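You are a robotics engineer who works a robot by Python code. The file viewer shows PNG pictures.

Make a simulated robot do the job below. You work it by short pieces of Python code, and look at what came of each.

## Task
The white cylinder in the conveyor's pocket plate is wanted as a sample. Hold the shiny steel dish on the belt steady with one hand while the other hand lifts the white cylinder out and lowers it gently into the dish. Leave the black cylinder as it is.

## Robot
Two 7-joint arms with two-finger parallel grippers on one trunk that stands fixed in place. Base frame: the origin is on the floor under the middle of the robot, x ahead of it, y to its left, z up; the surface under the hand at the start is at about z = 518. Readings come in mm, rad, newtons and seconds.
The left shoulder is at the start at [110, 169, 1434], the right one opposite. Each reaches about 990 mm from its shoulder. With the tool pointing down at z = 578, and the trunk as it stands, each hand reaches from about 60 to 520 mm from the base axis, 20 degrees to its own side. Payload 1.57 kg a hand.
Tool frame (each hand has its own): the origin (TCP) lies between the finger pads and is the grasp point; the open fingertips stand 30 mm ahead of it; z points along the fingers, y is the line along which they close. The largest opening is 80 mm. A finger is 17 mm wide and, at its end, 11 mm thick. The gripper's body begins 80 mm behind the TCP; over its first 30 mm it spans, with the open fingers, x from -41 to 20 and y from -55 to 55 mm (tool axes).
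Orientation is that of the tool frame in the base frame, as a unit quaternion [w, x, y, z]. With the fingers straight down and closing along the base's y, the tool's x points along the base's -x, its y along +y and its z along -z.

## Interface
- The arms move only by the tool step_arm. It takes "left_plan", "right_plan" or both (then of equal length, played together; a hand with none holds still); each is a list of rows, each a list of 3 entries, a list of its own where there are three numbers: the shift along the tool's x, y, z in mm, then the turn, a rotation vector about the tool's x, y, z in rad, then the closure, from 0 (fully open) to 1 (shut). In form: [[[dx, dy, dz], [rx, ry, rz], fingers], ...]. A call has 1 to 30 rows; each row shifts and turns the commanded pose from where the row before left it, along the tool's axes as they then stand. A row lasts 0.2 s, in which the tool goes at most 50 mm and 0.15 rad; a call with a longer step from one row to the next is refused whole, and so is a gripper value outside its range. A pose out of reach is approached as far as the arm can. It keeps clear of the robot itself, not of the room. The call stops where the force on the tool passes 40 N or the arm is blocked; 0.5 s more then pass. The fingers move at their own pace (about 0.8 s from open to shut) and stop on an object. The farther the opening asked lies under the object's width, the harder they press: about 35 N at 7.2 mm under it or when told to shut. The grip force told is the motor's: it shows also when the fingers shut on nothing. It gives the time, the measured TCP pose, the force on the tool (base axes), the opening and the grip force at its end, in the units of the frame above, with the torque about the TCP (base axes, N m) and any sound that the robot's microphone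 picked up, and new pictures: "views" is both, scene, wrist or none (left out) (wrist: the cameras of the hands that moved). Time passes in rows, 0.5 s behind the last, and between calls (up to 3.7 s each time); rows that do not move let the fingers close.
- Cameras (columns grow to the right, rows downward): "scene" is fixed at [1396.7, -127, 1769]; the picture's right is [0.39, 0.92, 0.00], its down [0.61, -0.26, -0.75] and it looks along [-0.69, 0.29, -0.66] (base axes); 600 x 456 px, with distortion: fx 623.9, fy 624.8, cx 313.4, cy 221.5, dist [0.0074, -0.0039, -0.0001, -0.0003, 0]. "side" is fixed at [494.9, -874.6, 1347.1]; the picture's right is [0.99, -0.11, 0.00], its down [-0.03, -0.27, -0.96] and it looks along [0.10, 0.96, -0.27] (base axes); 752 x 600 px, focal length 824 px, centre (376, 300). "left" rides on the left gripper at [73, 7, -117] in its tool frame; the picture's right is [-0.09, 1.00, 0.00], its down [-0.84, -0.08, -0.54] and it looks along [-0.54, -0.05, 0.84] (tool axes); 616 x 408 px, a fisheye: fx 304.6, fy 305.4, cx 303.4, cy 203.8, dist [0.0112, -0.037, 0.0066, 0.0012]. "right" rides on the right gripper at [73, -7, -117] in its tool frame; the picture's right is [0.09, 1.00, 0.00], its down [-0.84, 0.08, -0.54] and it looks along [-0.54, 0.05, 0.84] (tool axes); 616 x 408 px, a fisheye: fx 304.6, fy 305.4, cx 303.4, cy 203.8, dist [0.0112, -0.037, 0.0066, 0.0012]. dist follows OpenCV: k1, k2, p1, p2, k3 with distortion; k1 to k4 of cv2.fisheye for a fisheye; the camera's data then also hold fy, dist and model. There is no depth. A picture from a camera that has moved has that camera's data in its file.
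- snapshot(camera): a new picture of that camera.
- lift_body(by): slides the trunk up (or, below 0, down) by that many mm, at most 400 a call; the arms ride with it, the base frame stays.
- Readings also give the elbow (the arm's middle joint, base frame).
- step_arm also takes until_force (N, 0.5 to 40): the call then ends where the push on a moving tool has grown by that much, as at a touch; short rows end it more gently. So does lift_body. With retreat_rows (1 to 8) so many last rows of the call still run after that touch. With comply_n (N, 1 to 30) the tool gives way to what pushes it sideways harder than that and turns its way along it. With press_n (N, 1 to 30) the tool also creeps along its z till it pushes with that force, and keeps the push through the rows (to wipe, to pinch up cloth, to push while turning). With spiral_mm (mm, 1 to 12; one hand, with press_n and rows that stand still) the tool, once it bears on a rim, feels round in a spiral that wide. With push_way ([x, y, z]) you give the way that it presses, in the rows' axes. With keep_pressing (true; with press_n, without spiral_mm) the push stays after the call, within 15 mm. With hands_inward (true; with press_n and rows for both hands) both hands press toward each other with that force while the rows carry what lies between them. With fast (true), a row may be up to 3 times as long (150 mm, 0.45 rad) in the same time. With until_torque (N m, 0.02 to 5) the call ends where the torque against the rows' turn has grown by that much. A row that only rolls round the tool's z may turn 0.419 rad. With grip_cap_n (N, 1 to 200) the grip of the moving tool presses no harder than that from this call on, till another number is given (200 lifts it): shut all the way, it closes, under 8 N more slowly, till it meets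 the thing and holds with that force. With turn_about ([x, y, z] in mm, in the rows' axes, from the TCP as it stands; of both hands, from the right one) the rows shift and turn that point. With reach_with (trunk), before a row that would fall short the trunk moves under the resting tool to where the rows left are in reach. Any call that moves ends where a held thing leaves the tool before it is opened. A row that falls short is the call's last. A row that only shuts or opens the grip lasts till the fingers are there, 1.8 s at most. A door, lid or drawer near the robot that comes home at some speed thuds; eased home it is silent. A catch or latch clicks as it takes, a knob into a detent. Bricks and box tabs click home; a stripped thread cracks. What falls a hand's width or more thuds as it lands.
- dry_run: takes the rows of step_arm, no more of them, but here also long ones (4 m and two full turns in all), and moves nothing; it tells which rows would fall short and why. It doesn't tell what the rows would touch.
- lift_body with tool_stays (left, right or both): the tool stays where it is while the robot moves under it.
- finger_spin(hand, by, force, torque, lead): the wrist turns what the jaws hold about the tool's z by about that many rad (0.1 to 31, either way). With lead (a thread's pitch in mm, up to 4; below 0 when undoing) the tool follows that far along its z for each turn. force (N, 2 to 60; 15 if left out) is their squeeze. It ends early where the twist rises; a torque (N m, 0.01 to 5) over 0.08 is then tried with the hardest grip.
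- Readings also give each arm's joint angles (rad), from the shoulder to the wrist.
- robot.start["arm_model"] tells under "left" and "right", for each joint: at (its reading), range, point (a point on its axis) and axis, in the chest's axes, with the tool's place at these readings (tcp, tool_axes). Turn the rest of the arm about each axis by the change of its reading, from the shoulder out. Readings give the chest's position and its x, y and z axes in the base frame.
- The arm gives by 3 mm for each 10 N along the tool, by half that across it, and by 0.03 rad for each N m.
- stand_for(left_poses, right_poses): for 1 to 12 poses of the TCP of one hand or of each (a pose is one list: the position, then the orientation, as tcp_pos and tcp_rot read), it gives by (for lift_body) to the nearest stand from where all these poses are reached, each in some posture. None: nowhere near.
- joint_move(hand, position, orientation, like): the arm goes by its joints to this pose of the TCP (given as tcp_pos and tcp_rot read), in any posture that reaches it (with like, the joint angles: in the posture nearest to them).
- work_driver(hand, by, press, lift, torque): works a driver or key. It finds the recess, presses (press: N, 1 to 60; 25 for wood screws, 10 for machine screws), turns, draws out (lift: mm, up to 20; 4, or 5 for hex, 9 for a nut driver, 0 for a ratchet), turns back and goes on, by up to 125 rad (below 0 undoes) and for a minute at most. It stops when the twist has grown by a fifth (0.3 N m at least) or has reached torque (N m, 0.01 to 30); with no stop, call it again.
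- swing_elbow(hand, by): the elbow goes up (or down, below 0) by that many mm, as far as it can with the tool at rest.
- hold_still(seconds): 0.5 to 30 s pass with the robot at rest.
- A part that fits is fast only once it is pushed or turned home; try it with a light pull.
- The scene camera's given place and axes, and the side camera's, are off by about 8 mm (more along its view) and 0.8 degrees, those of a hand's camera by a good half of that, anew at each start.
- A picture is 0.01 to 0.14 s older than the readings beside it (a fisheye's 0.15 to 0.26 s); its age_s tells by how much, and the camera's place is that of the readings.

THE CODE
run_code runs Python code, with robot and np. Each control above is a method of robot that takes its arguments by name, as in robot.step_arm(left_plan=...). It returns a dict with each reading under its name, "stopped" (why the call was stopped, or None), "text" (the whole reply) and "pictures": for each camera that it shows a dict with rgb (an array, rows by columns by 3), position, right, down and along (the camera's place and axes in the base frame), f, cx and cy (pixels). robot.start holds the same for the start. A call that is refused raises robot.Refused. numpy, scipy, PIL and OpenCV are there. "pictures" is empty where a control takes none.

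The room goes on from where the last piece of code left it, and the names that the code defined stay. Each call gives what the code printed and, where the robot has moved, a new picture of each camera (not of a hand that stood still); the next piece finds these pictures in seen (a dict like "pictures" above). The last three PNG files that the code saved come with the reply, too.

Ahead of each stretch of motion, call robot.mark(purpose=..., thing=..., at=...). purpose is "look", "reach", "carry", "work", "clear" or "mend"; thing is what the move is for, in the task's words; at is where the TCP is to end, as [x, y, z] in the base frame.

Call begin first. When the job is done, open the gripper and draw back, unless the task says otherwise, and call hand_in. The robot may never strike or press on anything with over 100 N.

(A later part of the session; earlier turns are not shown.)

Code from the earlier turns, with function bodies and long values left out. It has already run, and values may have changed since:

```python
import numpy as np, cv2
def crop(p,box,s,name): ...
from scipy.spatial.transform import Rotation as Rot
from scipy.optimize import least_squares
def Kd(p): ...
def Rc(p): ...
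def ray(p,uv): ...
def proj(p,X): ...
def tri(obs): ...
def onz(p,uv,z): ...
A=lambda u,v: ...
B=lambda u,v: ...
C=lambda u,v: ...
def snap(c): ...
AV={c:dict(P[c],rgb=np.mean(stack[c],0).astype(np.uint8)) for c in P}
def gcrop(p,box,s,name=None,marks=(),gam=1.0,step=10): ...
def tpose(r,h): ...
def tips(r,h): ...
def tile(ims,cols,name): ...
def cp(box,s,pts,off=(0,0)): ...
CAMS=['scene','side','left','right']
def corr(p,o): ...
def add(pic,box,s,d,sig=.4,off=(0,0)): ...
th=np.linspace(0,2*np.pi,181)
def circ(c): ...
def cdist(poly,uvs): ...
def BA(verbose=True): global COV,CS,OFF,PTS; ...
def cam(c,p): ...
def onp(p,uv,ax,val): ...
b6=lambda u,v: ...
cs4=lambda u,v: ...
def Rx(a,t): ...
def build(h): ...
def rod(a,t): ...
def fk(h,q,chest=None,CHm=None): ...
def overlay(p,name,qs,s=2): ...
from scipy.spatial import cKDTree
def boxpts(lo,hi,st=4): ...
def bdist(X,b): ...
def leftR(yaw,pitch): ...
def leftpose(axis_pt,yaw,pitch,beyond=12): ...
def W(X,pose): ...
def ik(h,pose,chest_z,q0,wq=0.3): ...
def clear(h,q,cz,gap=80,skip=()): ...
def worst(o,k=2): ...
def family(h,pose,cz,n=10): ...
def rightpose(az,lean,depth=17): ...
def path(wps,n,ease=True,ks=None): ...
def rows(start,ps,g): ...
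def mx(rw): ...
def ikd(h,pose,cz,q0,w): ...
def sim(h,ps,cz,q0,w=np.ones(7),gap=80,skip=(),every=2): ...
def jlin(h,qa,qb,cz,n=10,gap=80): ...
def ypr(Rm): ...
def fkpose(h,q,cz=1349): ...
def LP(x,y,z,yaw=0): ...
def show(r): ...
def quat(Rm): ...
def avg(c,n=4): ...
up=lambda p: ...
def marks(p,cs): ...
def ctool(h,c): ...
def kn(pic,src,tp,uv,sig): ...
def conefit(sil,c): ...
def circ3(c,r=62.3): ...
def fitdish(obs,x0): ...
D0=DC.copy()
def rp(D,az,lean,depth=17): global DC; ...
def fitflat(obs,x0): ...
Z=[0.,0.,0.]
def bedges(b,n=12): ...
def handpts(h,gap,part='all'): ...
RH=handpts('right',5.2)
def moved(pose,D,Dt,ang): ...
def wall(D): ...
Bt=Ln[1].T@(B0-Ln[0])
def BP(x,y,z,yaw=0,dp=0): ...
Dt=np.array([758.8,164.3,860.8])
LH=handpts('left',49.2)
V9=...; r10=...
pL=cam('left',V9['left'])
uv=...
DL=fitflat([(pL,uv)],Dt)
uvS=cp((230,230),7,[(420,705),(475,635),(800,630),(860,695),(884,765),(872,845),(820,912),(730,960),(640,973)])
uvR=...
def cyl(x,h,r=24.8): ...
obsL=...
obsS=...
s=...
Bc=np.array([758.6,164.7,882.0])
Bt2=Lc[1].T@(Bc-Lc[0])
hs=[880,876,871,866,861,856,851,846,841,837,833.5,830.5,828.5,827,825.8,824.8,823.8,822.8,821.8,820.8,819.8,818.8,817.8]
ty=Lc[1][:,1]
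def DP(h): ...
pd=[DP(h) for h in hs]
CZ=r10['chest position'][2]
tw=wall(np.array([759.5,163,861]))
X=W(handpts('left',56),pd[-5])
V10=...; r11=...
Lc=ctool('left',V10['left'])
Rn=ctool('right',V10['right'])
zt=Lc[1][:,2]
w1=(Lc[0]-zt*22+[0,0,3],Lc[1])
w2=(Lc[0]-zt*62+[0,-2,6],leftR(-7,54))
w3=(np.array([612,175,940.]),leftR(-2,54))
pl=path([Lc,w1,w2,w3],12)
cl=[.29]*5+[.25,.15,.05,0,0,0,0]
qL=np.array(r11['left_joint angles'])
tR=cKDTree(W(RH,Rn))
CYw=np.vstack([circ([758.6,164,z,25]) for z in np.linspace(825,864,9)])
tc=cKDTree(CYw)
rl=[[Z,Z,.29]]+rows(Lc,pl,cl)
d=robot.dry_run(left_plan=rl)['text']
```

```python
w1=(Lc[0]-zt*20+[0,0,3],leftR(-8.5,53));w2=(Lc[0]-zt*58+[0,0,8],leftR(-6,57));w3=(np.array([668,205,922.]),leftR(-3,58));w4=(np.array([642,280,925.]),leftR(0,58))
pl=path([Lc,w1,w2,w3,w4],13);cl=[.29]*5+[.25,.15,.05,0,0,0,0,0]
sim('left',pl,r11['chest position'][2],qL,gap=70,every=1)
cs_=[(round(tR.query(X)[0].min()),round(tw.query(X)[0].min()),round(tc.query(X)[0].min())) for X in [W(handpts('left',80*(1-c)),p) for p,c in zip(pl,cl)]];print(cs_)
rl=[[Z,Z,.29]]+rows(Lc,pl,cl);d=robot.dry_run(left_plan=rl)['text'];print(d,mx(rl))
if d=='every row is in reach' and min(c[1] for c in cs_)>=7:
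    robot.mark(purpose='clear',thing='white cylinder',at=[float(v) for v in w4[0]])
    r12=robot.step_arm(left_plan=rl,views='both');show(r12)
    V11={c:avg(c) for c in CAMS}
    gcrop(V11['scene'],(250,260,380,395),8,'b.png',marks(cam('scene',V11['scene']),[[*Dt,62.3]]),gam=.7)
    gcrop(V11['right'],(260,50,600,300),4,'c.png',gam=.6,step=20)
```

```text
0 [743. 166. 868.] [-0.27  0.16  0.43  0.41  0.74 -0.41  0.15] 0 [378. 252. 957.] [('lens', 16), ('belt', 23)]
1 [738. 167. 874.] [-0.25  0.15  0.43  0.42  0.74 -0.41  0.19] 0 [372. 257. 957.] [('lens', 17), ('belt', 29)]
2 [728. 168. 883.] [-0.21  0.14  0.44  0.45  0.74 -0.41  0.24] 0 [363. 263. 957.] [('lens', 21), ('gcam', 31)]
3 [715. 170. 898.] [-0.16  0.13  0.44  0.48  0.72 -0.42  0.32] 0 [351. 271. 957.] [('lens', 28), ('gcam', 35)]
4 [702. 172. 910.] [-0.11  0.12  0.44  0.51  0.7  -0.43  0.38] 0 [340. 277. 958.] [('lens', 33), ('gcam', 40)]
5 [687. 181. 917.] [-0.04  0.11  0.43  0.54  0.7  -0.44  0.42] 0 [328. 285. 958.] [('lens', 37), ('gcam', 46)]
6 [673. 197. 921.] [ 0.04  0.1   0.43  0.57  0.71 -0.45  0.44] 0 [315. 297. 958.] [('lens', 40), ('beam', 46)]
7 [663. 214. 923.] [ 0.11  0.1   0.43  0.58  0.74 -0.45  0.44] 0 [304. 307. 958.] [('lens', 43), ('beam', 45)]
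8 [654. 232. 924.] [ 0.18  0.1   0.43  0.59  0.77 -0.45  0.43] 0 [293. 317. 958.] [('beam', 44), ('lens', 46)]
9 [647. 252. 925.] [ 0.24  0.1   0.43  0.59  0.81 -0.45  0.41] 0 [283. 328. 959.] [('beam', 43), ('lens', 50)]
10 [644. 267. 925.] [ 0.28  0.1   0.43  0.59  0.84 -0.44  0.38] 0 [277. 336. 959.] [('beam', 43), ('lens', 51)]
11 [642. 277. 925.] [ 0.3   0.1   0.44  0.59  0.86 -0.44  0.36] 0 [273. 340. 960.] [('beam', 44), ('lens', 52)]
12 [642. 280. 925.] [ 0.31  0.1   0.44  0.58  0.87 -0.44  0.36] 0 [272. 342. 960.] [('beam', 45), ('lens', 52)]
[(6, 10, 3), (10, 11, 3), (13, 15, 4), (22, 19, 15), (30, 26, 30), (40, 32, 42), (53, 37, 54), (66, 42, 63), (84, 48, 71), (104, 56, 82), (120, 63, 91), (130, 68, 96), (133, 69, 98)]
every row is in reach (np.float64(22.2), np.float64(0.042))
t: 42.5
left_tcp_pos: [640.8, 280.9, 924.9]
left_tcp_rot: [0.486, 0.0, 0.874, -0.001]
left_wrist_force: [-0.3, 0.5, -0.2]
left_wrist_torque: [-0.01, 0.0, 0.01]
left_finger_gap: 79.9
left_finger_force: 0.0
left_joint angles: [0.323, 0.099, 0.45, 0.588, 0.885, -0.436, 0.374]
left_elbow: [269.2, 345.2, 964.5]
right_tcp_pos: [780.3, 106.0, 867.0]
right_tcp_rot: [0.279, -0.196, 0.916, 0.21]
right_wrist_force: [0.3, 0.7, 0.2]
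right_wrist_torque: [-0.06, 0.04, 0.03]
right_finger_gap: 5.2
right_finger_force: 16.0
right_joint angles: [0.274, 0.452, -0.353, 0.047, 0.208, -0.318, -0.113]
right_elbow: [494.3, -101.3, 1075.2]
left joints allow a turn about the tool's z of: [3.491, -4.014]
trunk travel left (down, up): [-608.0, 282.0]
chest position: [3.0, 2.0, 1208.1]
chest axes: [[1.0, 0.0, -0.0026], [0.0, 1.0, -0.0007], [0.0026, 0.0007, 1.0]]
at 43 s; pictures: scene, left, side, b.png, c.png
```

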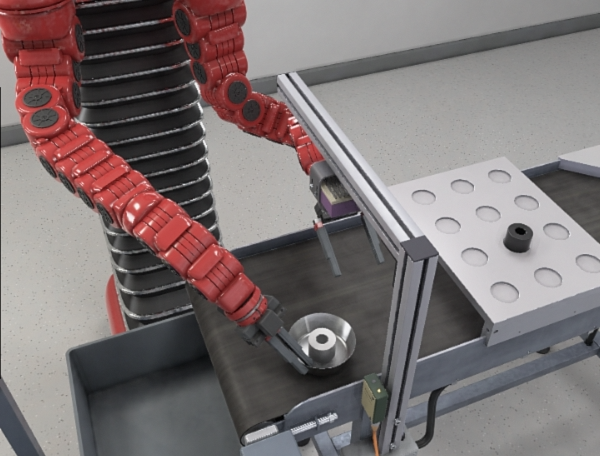

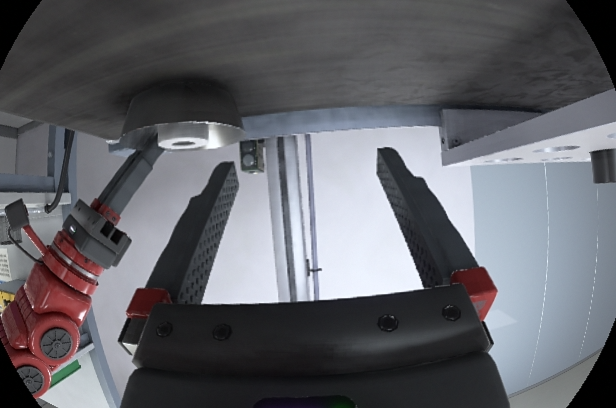

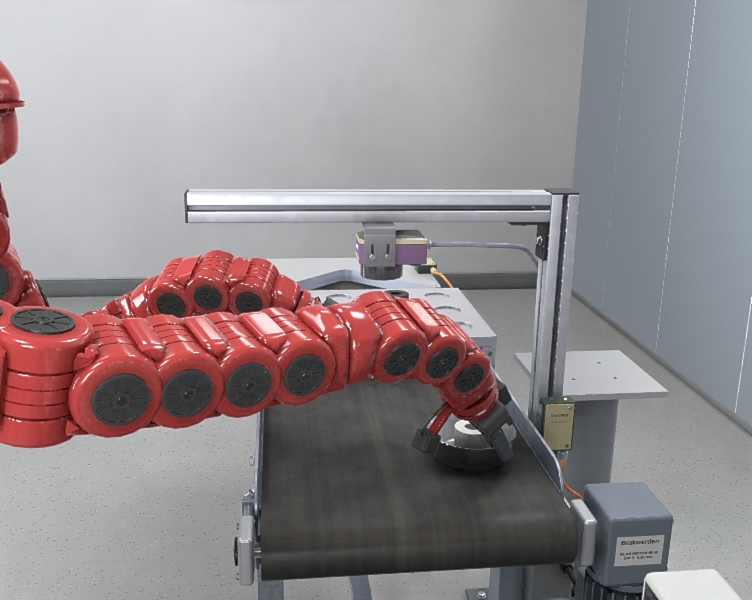

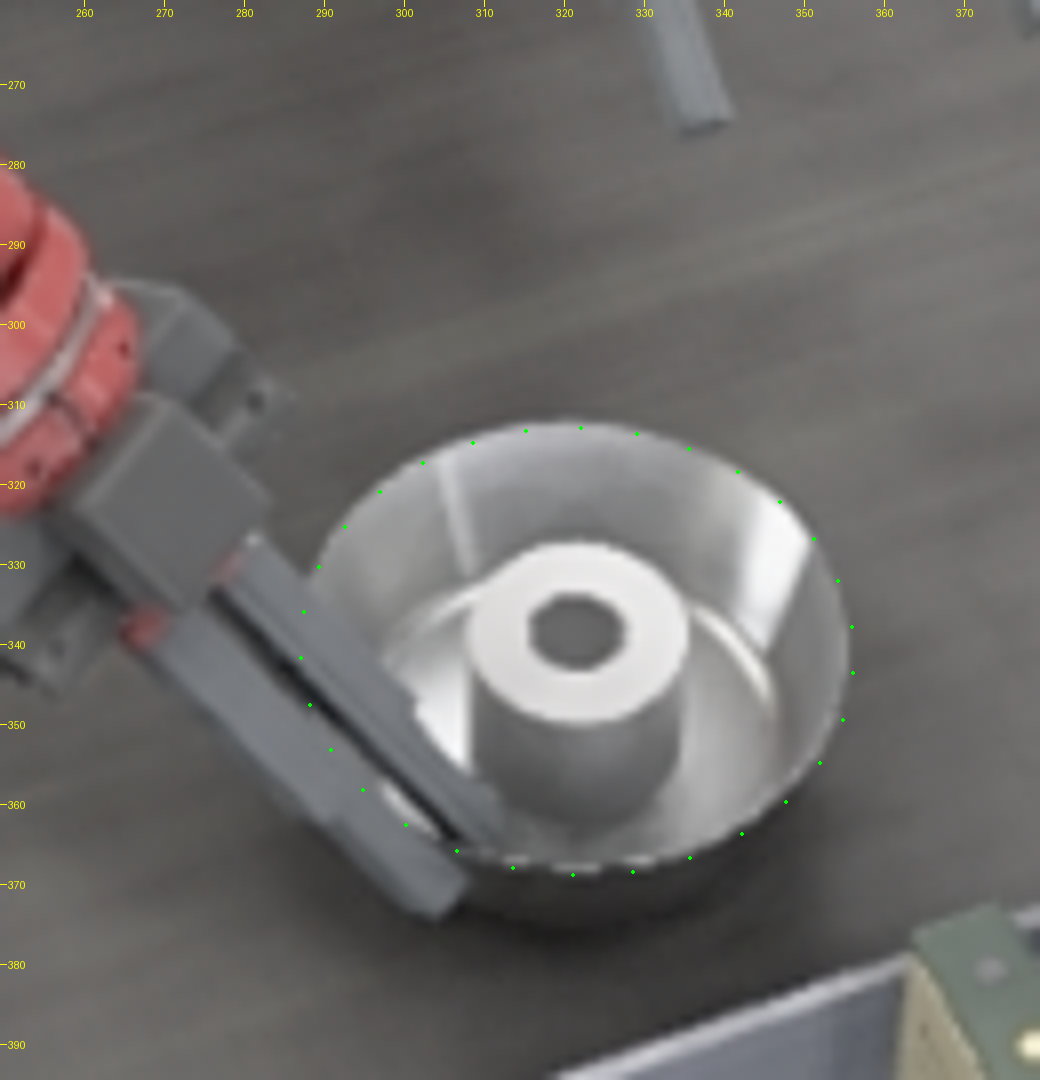

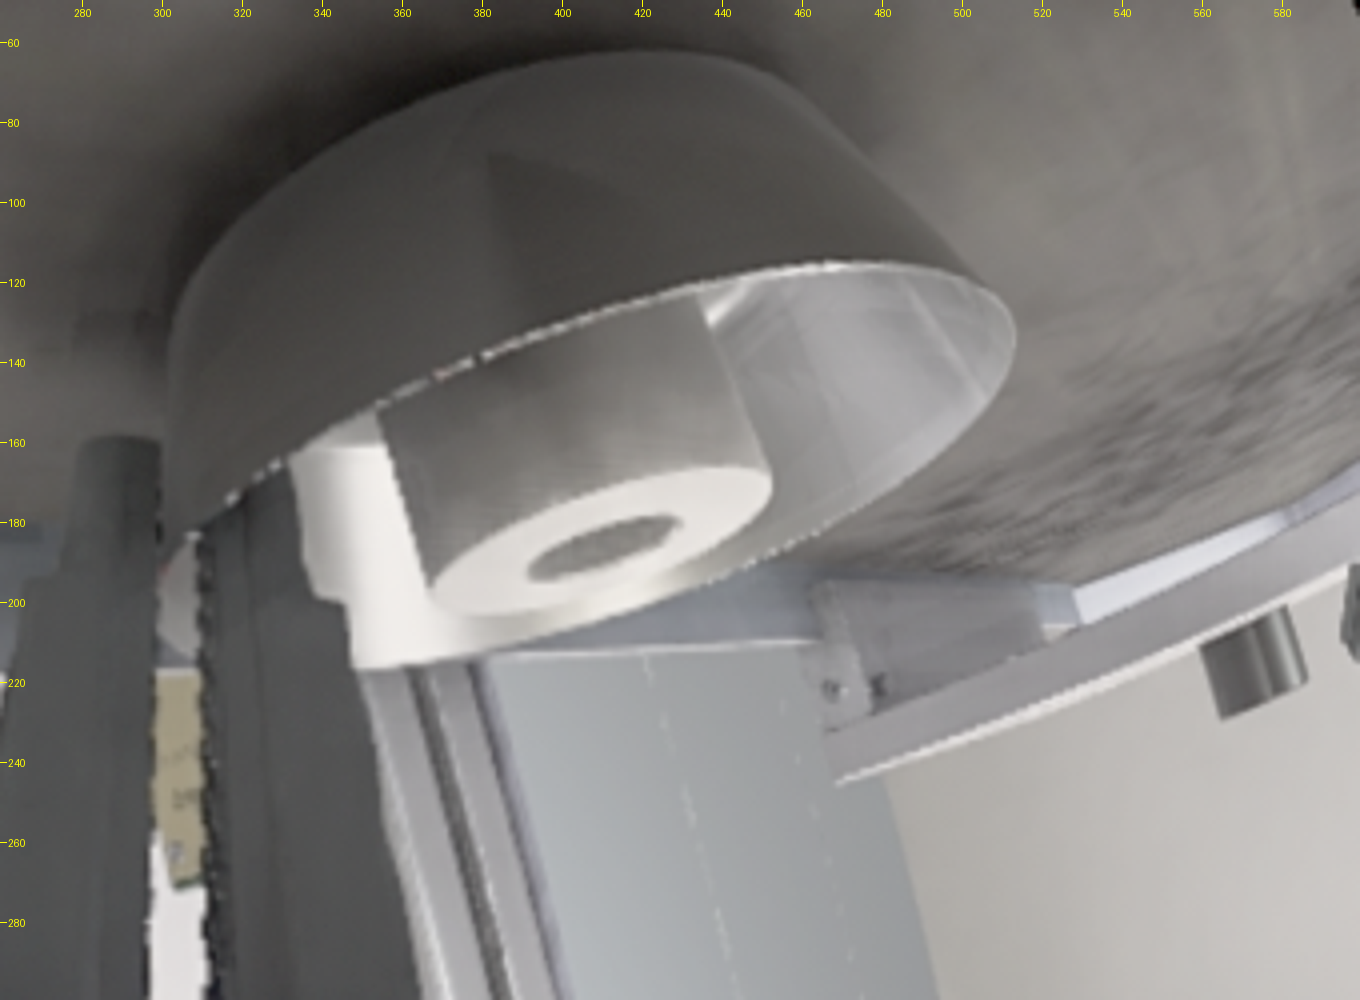

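```python
Rn=ctool('right',V11['right']);zt=Rn[1][:,2]
end=(Rn[0]-zt*135+[0,0,12],Rn[1]);pr=path([Rn,(Rn[0]-zt*45+[0,0,3],Rn[1]),end],12);cl=[.72]*6+[.65,.45,.2,0,0,0]
cs_=[(round(tw.query(X)[0].min()),round(tc.query(X)[0].min())) for X in [W(handpts('right',80*(1-c)),p) for p,c in zip(pr,cl)]];print(cs_)
sim('right',pr,r12['chest position'][2],np.array(r12['right_joint angles']),every=4)
rr=[[Z,Z,.72]]+rows(Rn,pr,cl);d=robot.dry_run(right_plan=rr)['text'];print(d,mx(rr))
if d=='every row is in reach' and min(min(c) for c in cs_)>=5:
    robot.mark(purpose='clear',thing='steel dish',at=[float(v) for v in end[0]])
    r13=robot.step_arm(right_plan=rr,views='both');show(r13)
    V12={c:avg(c) for c in CAMS}
    gcrop(V12['scene'],(250,260,380,395),8,'b.png',marks(cam('scene',V12['scene']),[[*Dt,62.3],[*D0,62.3]]),gam=.7)
    print('dish from start',np.linalg.norm(Dt[:2]-D0[:2]),'black diff',np.abs(V12['scene']['rgb'][215:260,495:540].astype(float)-AV['scene']['rgb'][215:260,495:540]).mean())
    tile([gcrop(AV['scene'],(420,190,560,270),5),gcrop(V12['scene'],(420,190,560,270),5)],1,'c.png')
```

```text
[(8, 7), (8, 9), (8, 12), (14, 23), (25, 37), (39, 53), (54, 68), (71, 84), (87, 100), (99, 112), (106, 119), (108, 121)]
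0 [778. 105. 869.] [ 0.27  0.45 -0.35  0.05  0.21 -0.32 -0.11] 0 [ 497. -103. 1077.] [('belt', 7), ('rail2', 28)]
4 [756.  80. 911.] [ 0.48  0.4  -0.49  0.14  0.01 -0.42 -0.07] 0 [ 472. -120. 1072.] [('belt', 49), ('rail2', 56)]
8 [729.  49. 964.] [ 0.57  0.34 -0.58  0.23 -0.18 -0.53 -0.12] 0 [ 447. -120. 1079.] [('belt', 102), ('rail2', 111)]
11 [721.  40. 981.] [ 0.59  0.34 -0.61  0.26 -0.22 -0.56 -0.14] 0 [ 442. -120. 1085.] [('belt', 119), ('rail2', 130)]
every row is in reach (np.float64(16.8), np.float64(0.0))
t: 45.9
left_tcp_pos: [640.9, 280.7, 924.9]
left_tcp_rot: [0.486, 0.0, 0.874, -0.001]
left_wrist_force: [0.3, -0.6, -0.5]
left_wrist_torque: [0.0, 0.0, 0.02]
left_finger_gap: 79.9
left_finger_force: 0.1
left_joint angles: [0.318, 0.098, 0.452, 0.588, 0.881, -0.433, 0.374]
left_elbow: [268.4, 346.9, 965.0]
right_tcp_pos: [721.4, 39.1, 979.7]
right_tcp_rot: [0.28, -0.194, 0.916, 0.209]
right_wrist_force: [0.0, 0.1, 0.5]
right_wrist_torque: [0.0, 0.02, 0.01]
right_finger_gap: 79.8
right_finger_force: 0.1
right_joint angles: [0.442, 0.321, -0.532, 0.307, -0.208, -0.593, -0.183]
right_elbow: [441.8, -106.7, 1077.0]
right joints allow a turn about the tool's z of: [3.142, -2.793]
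trunk travel left (down, up): [-608.0, 282.0]
chest position: [3.6, 1.5, 1209.6]
chest axes: [[1.0, 0.0, -0.0026], [0.0, 1.0, -0.0006], [0.0026, 0.0006, 1.0]]
dish from start 39.54571309443849 black diff 1.3606584362139917
at 46 s; pictures: scene, right, side, b.png, c.png
```

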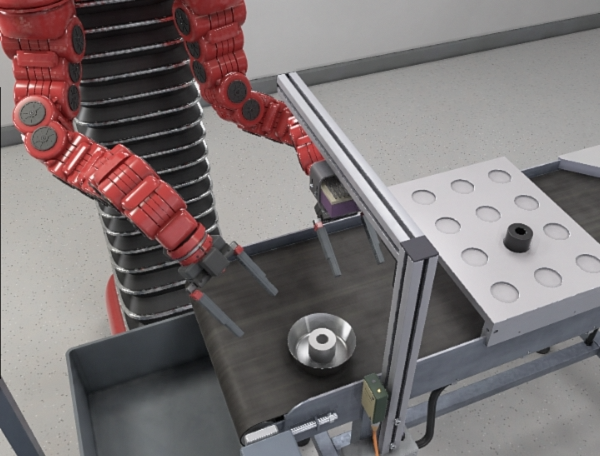

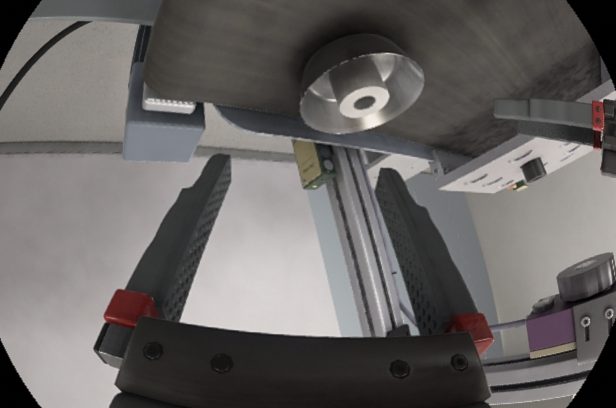

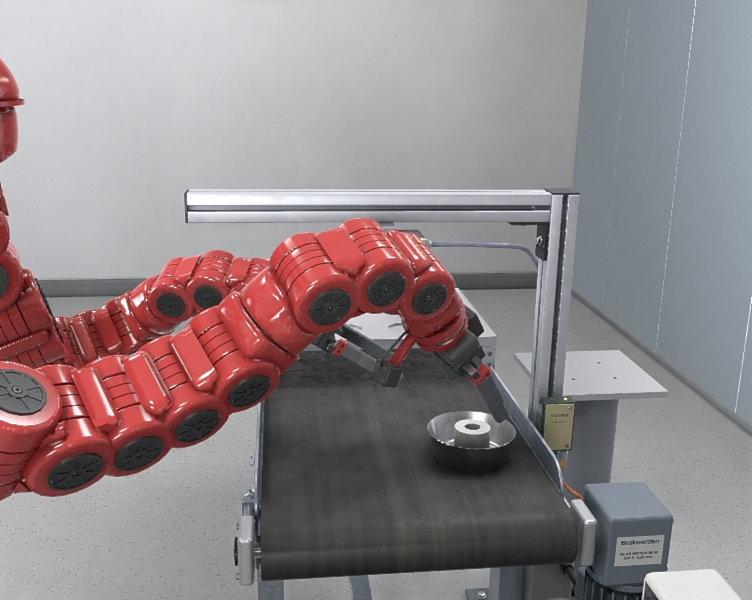

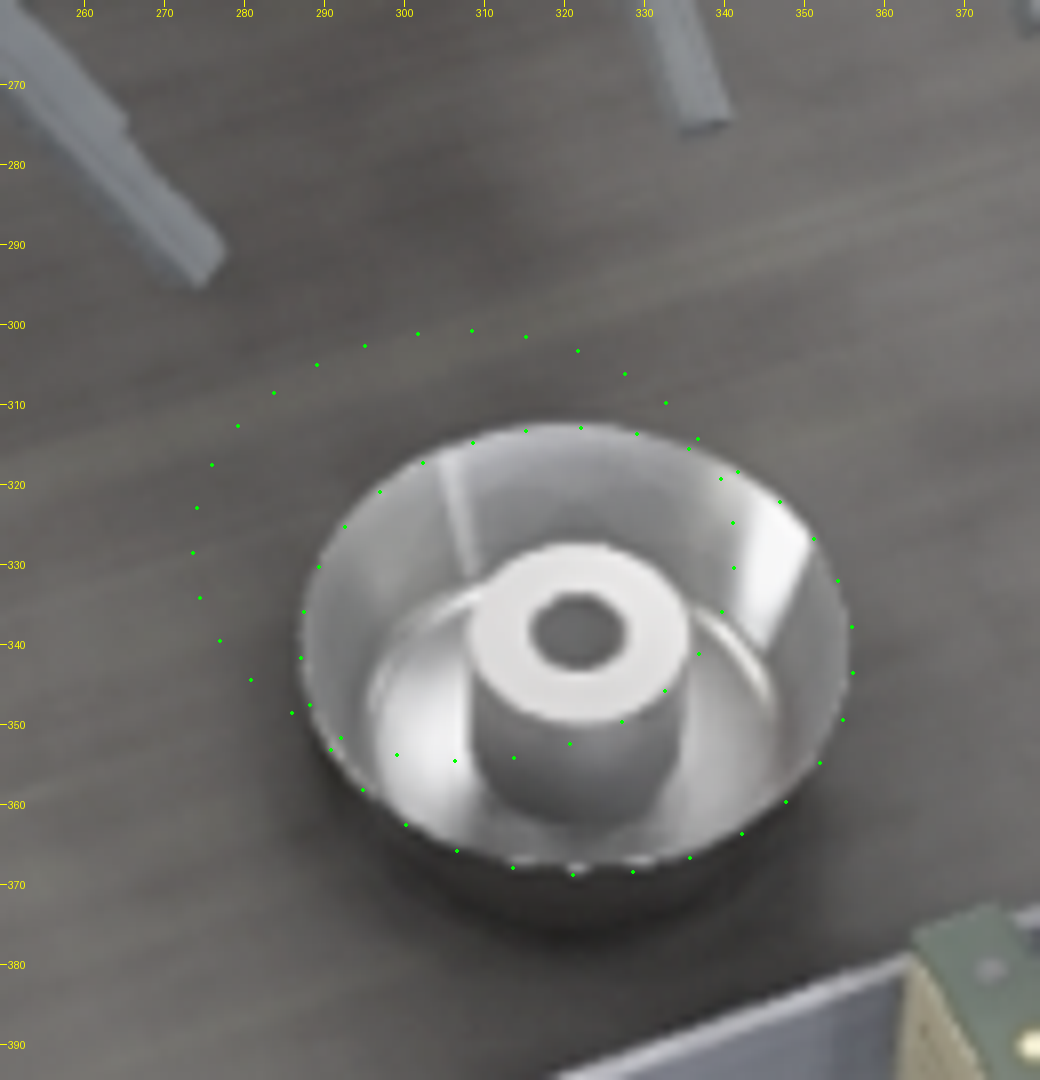

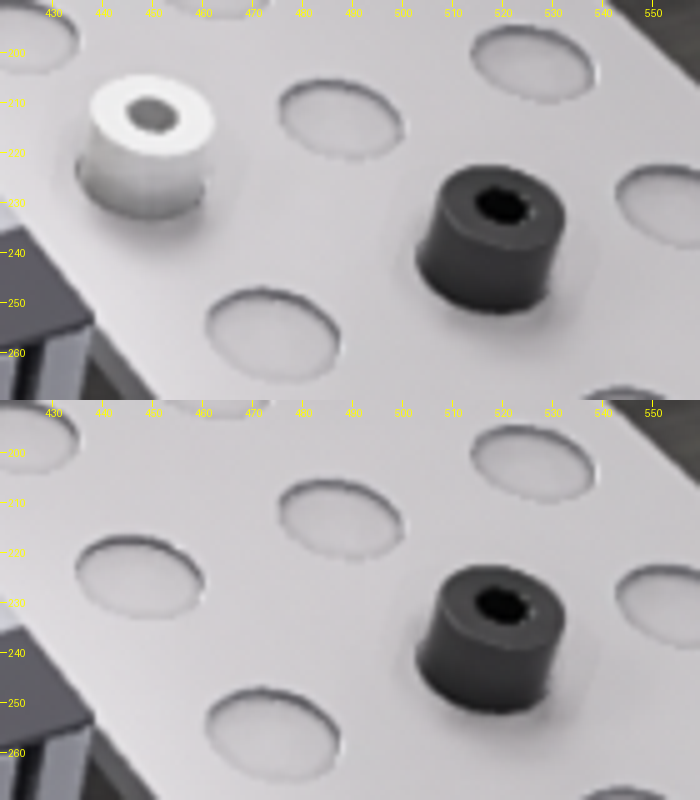

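Request:
hand_in()

```text
Handed in.
```

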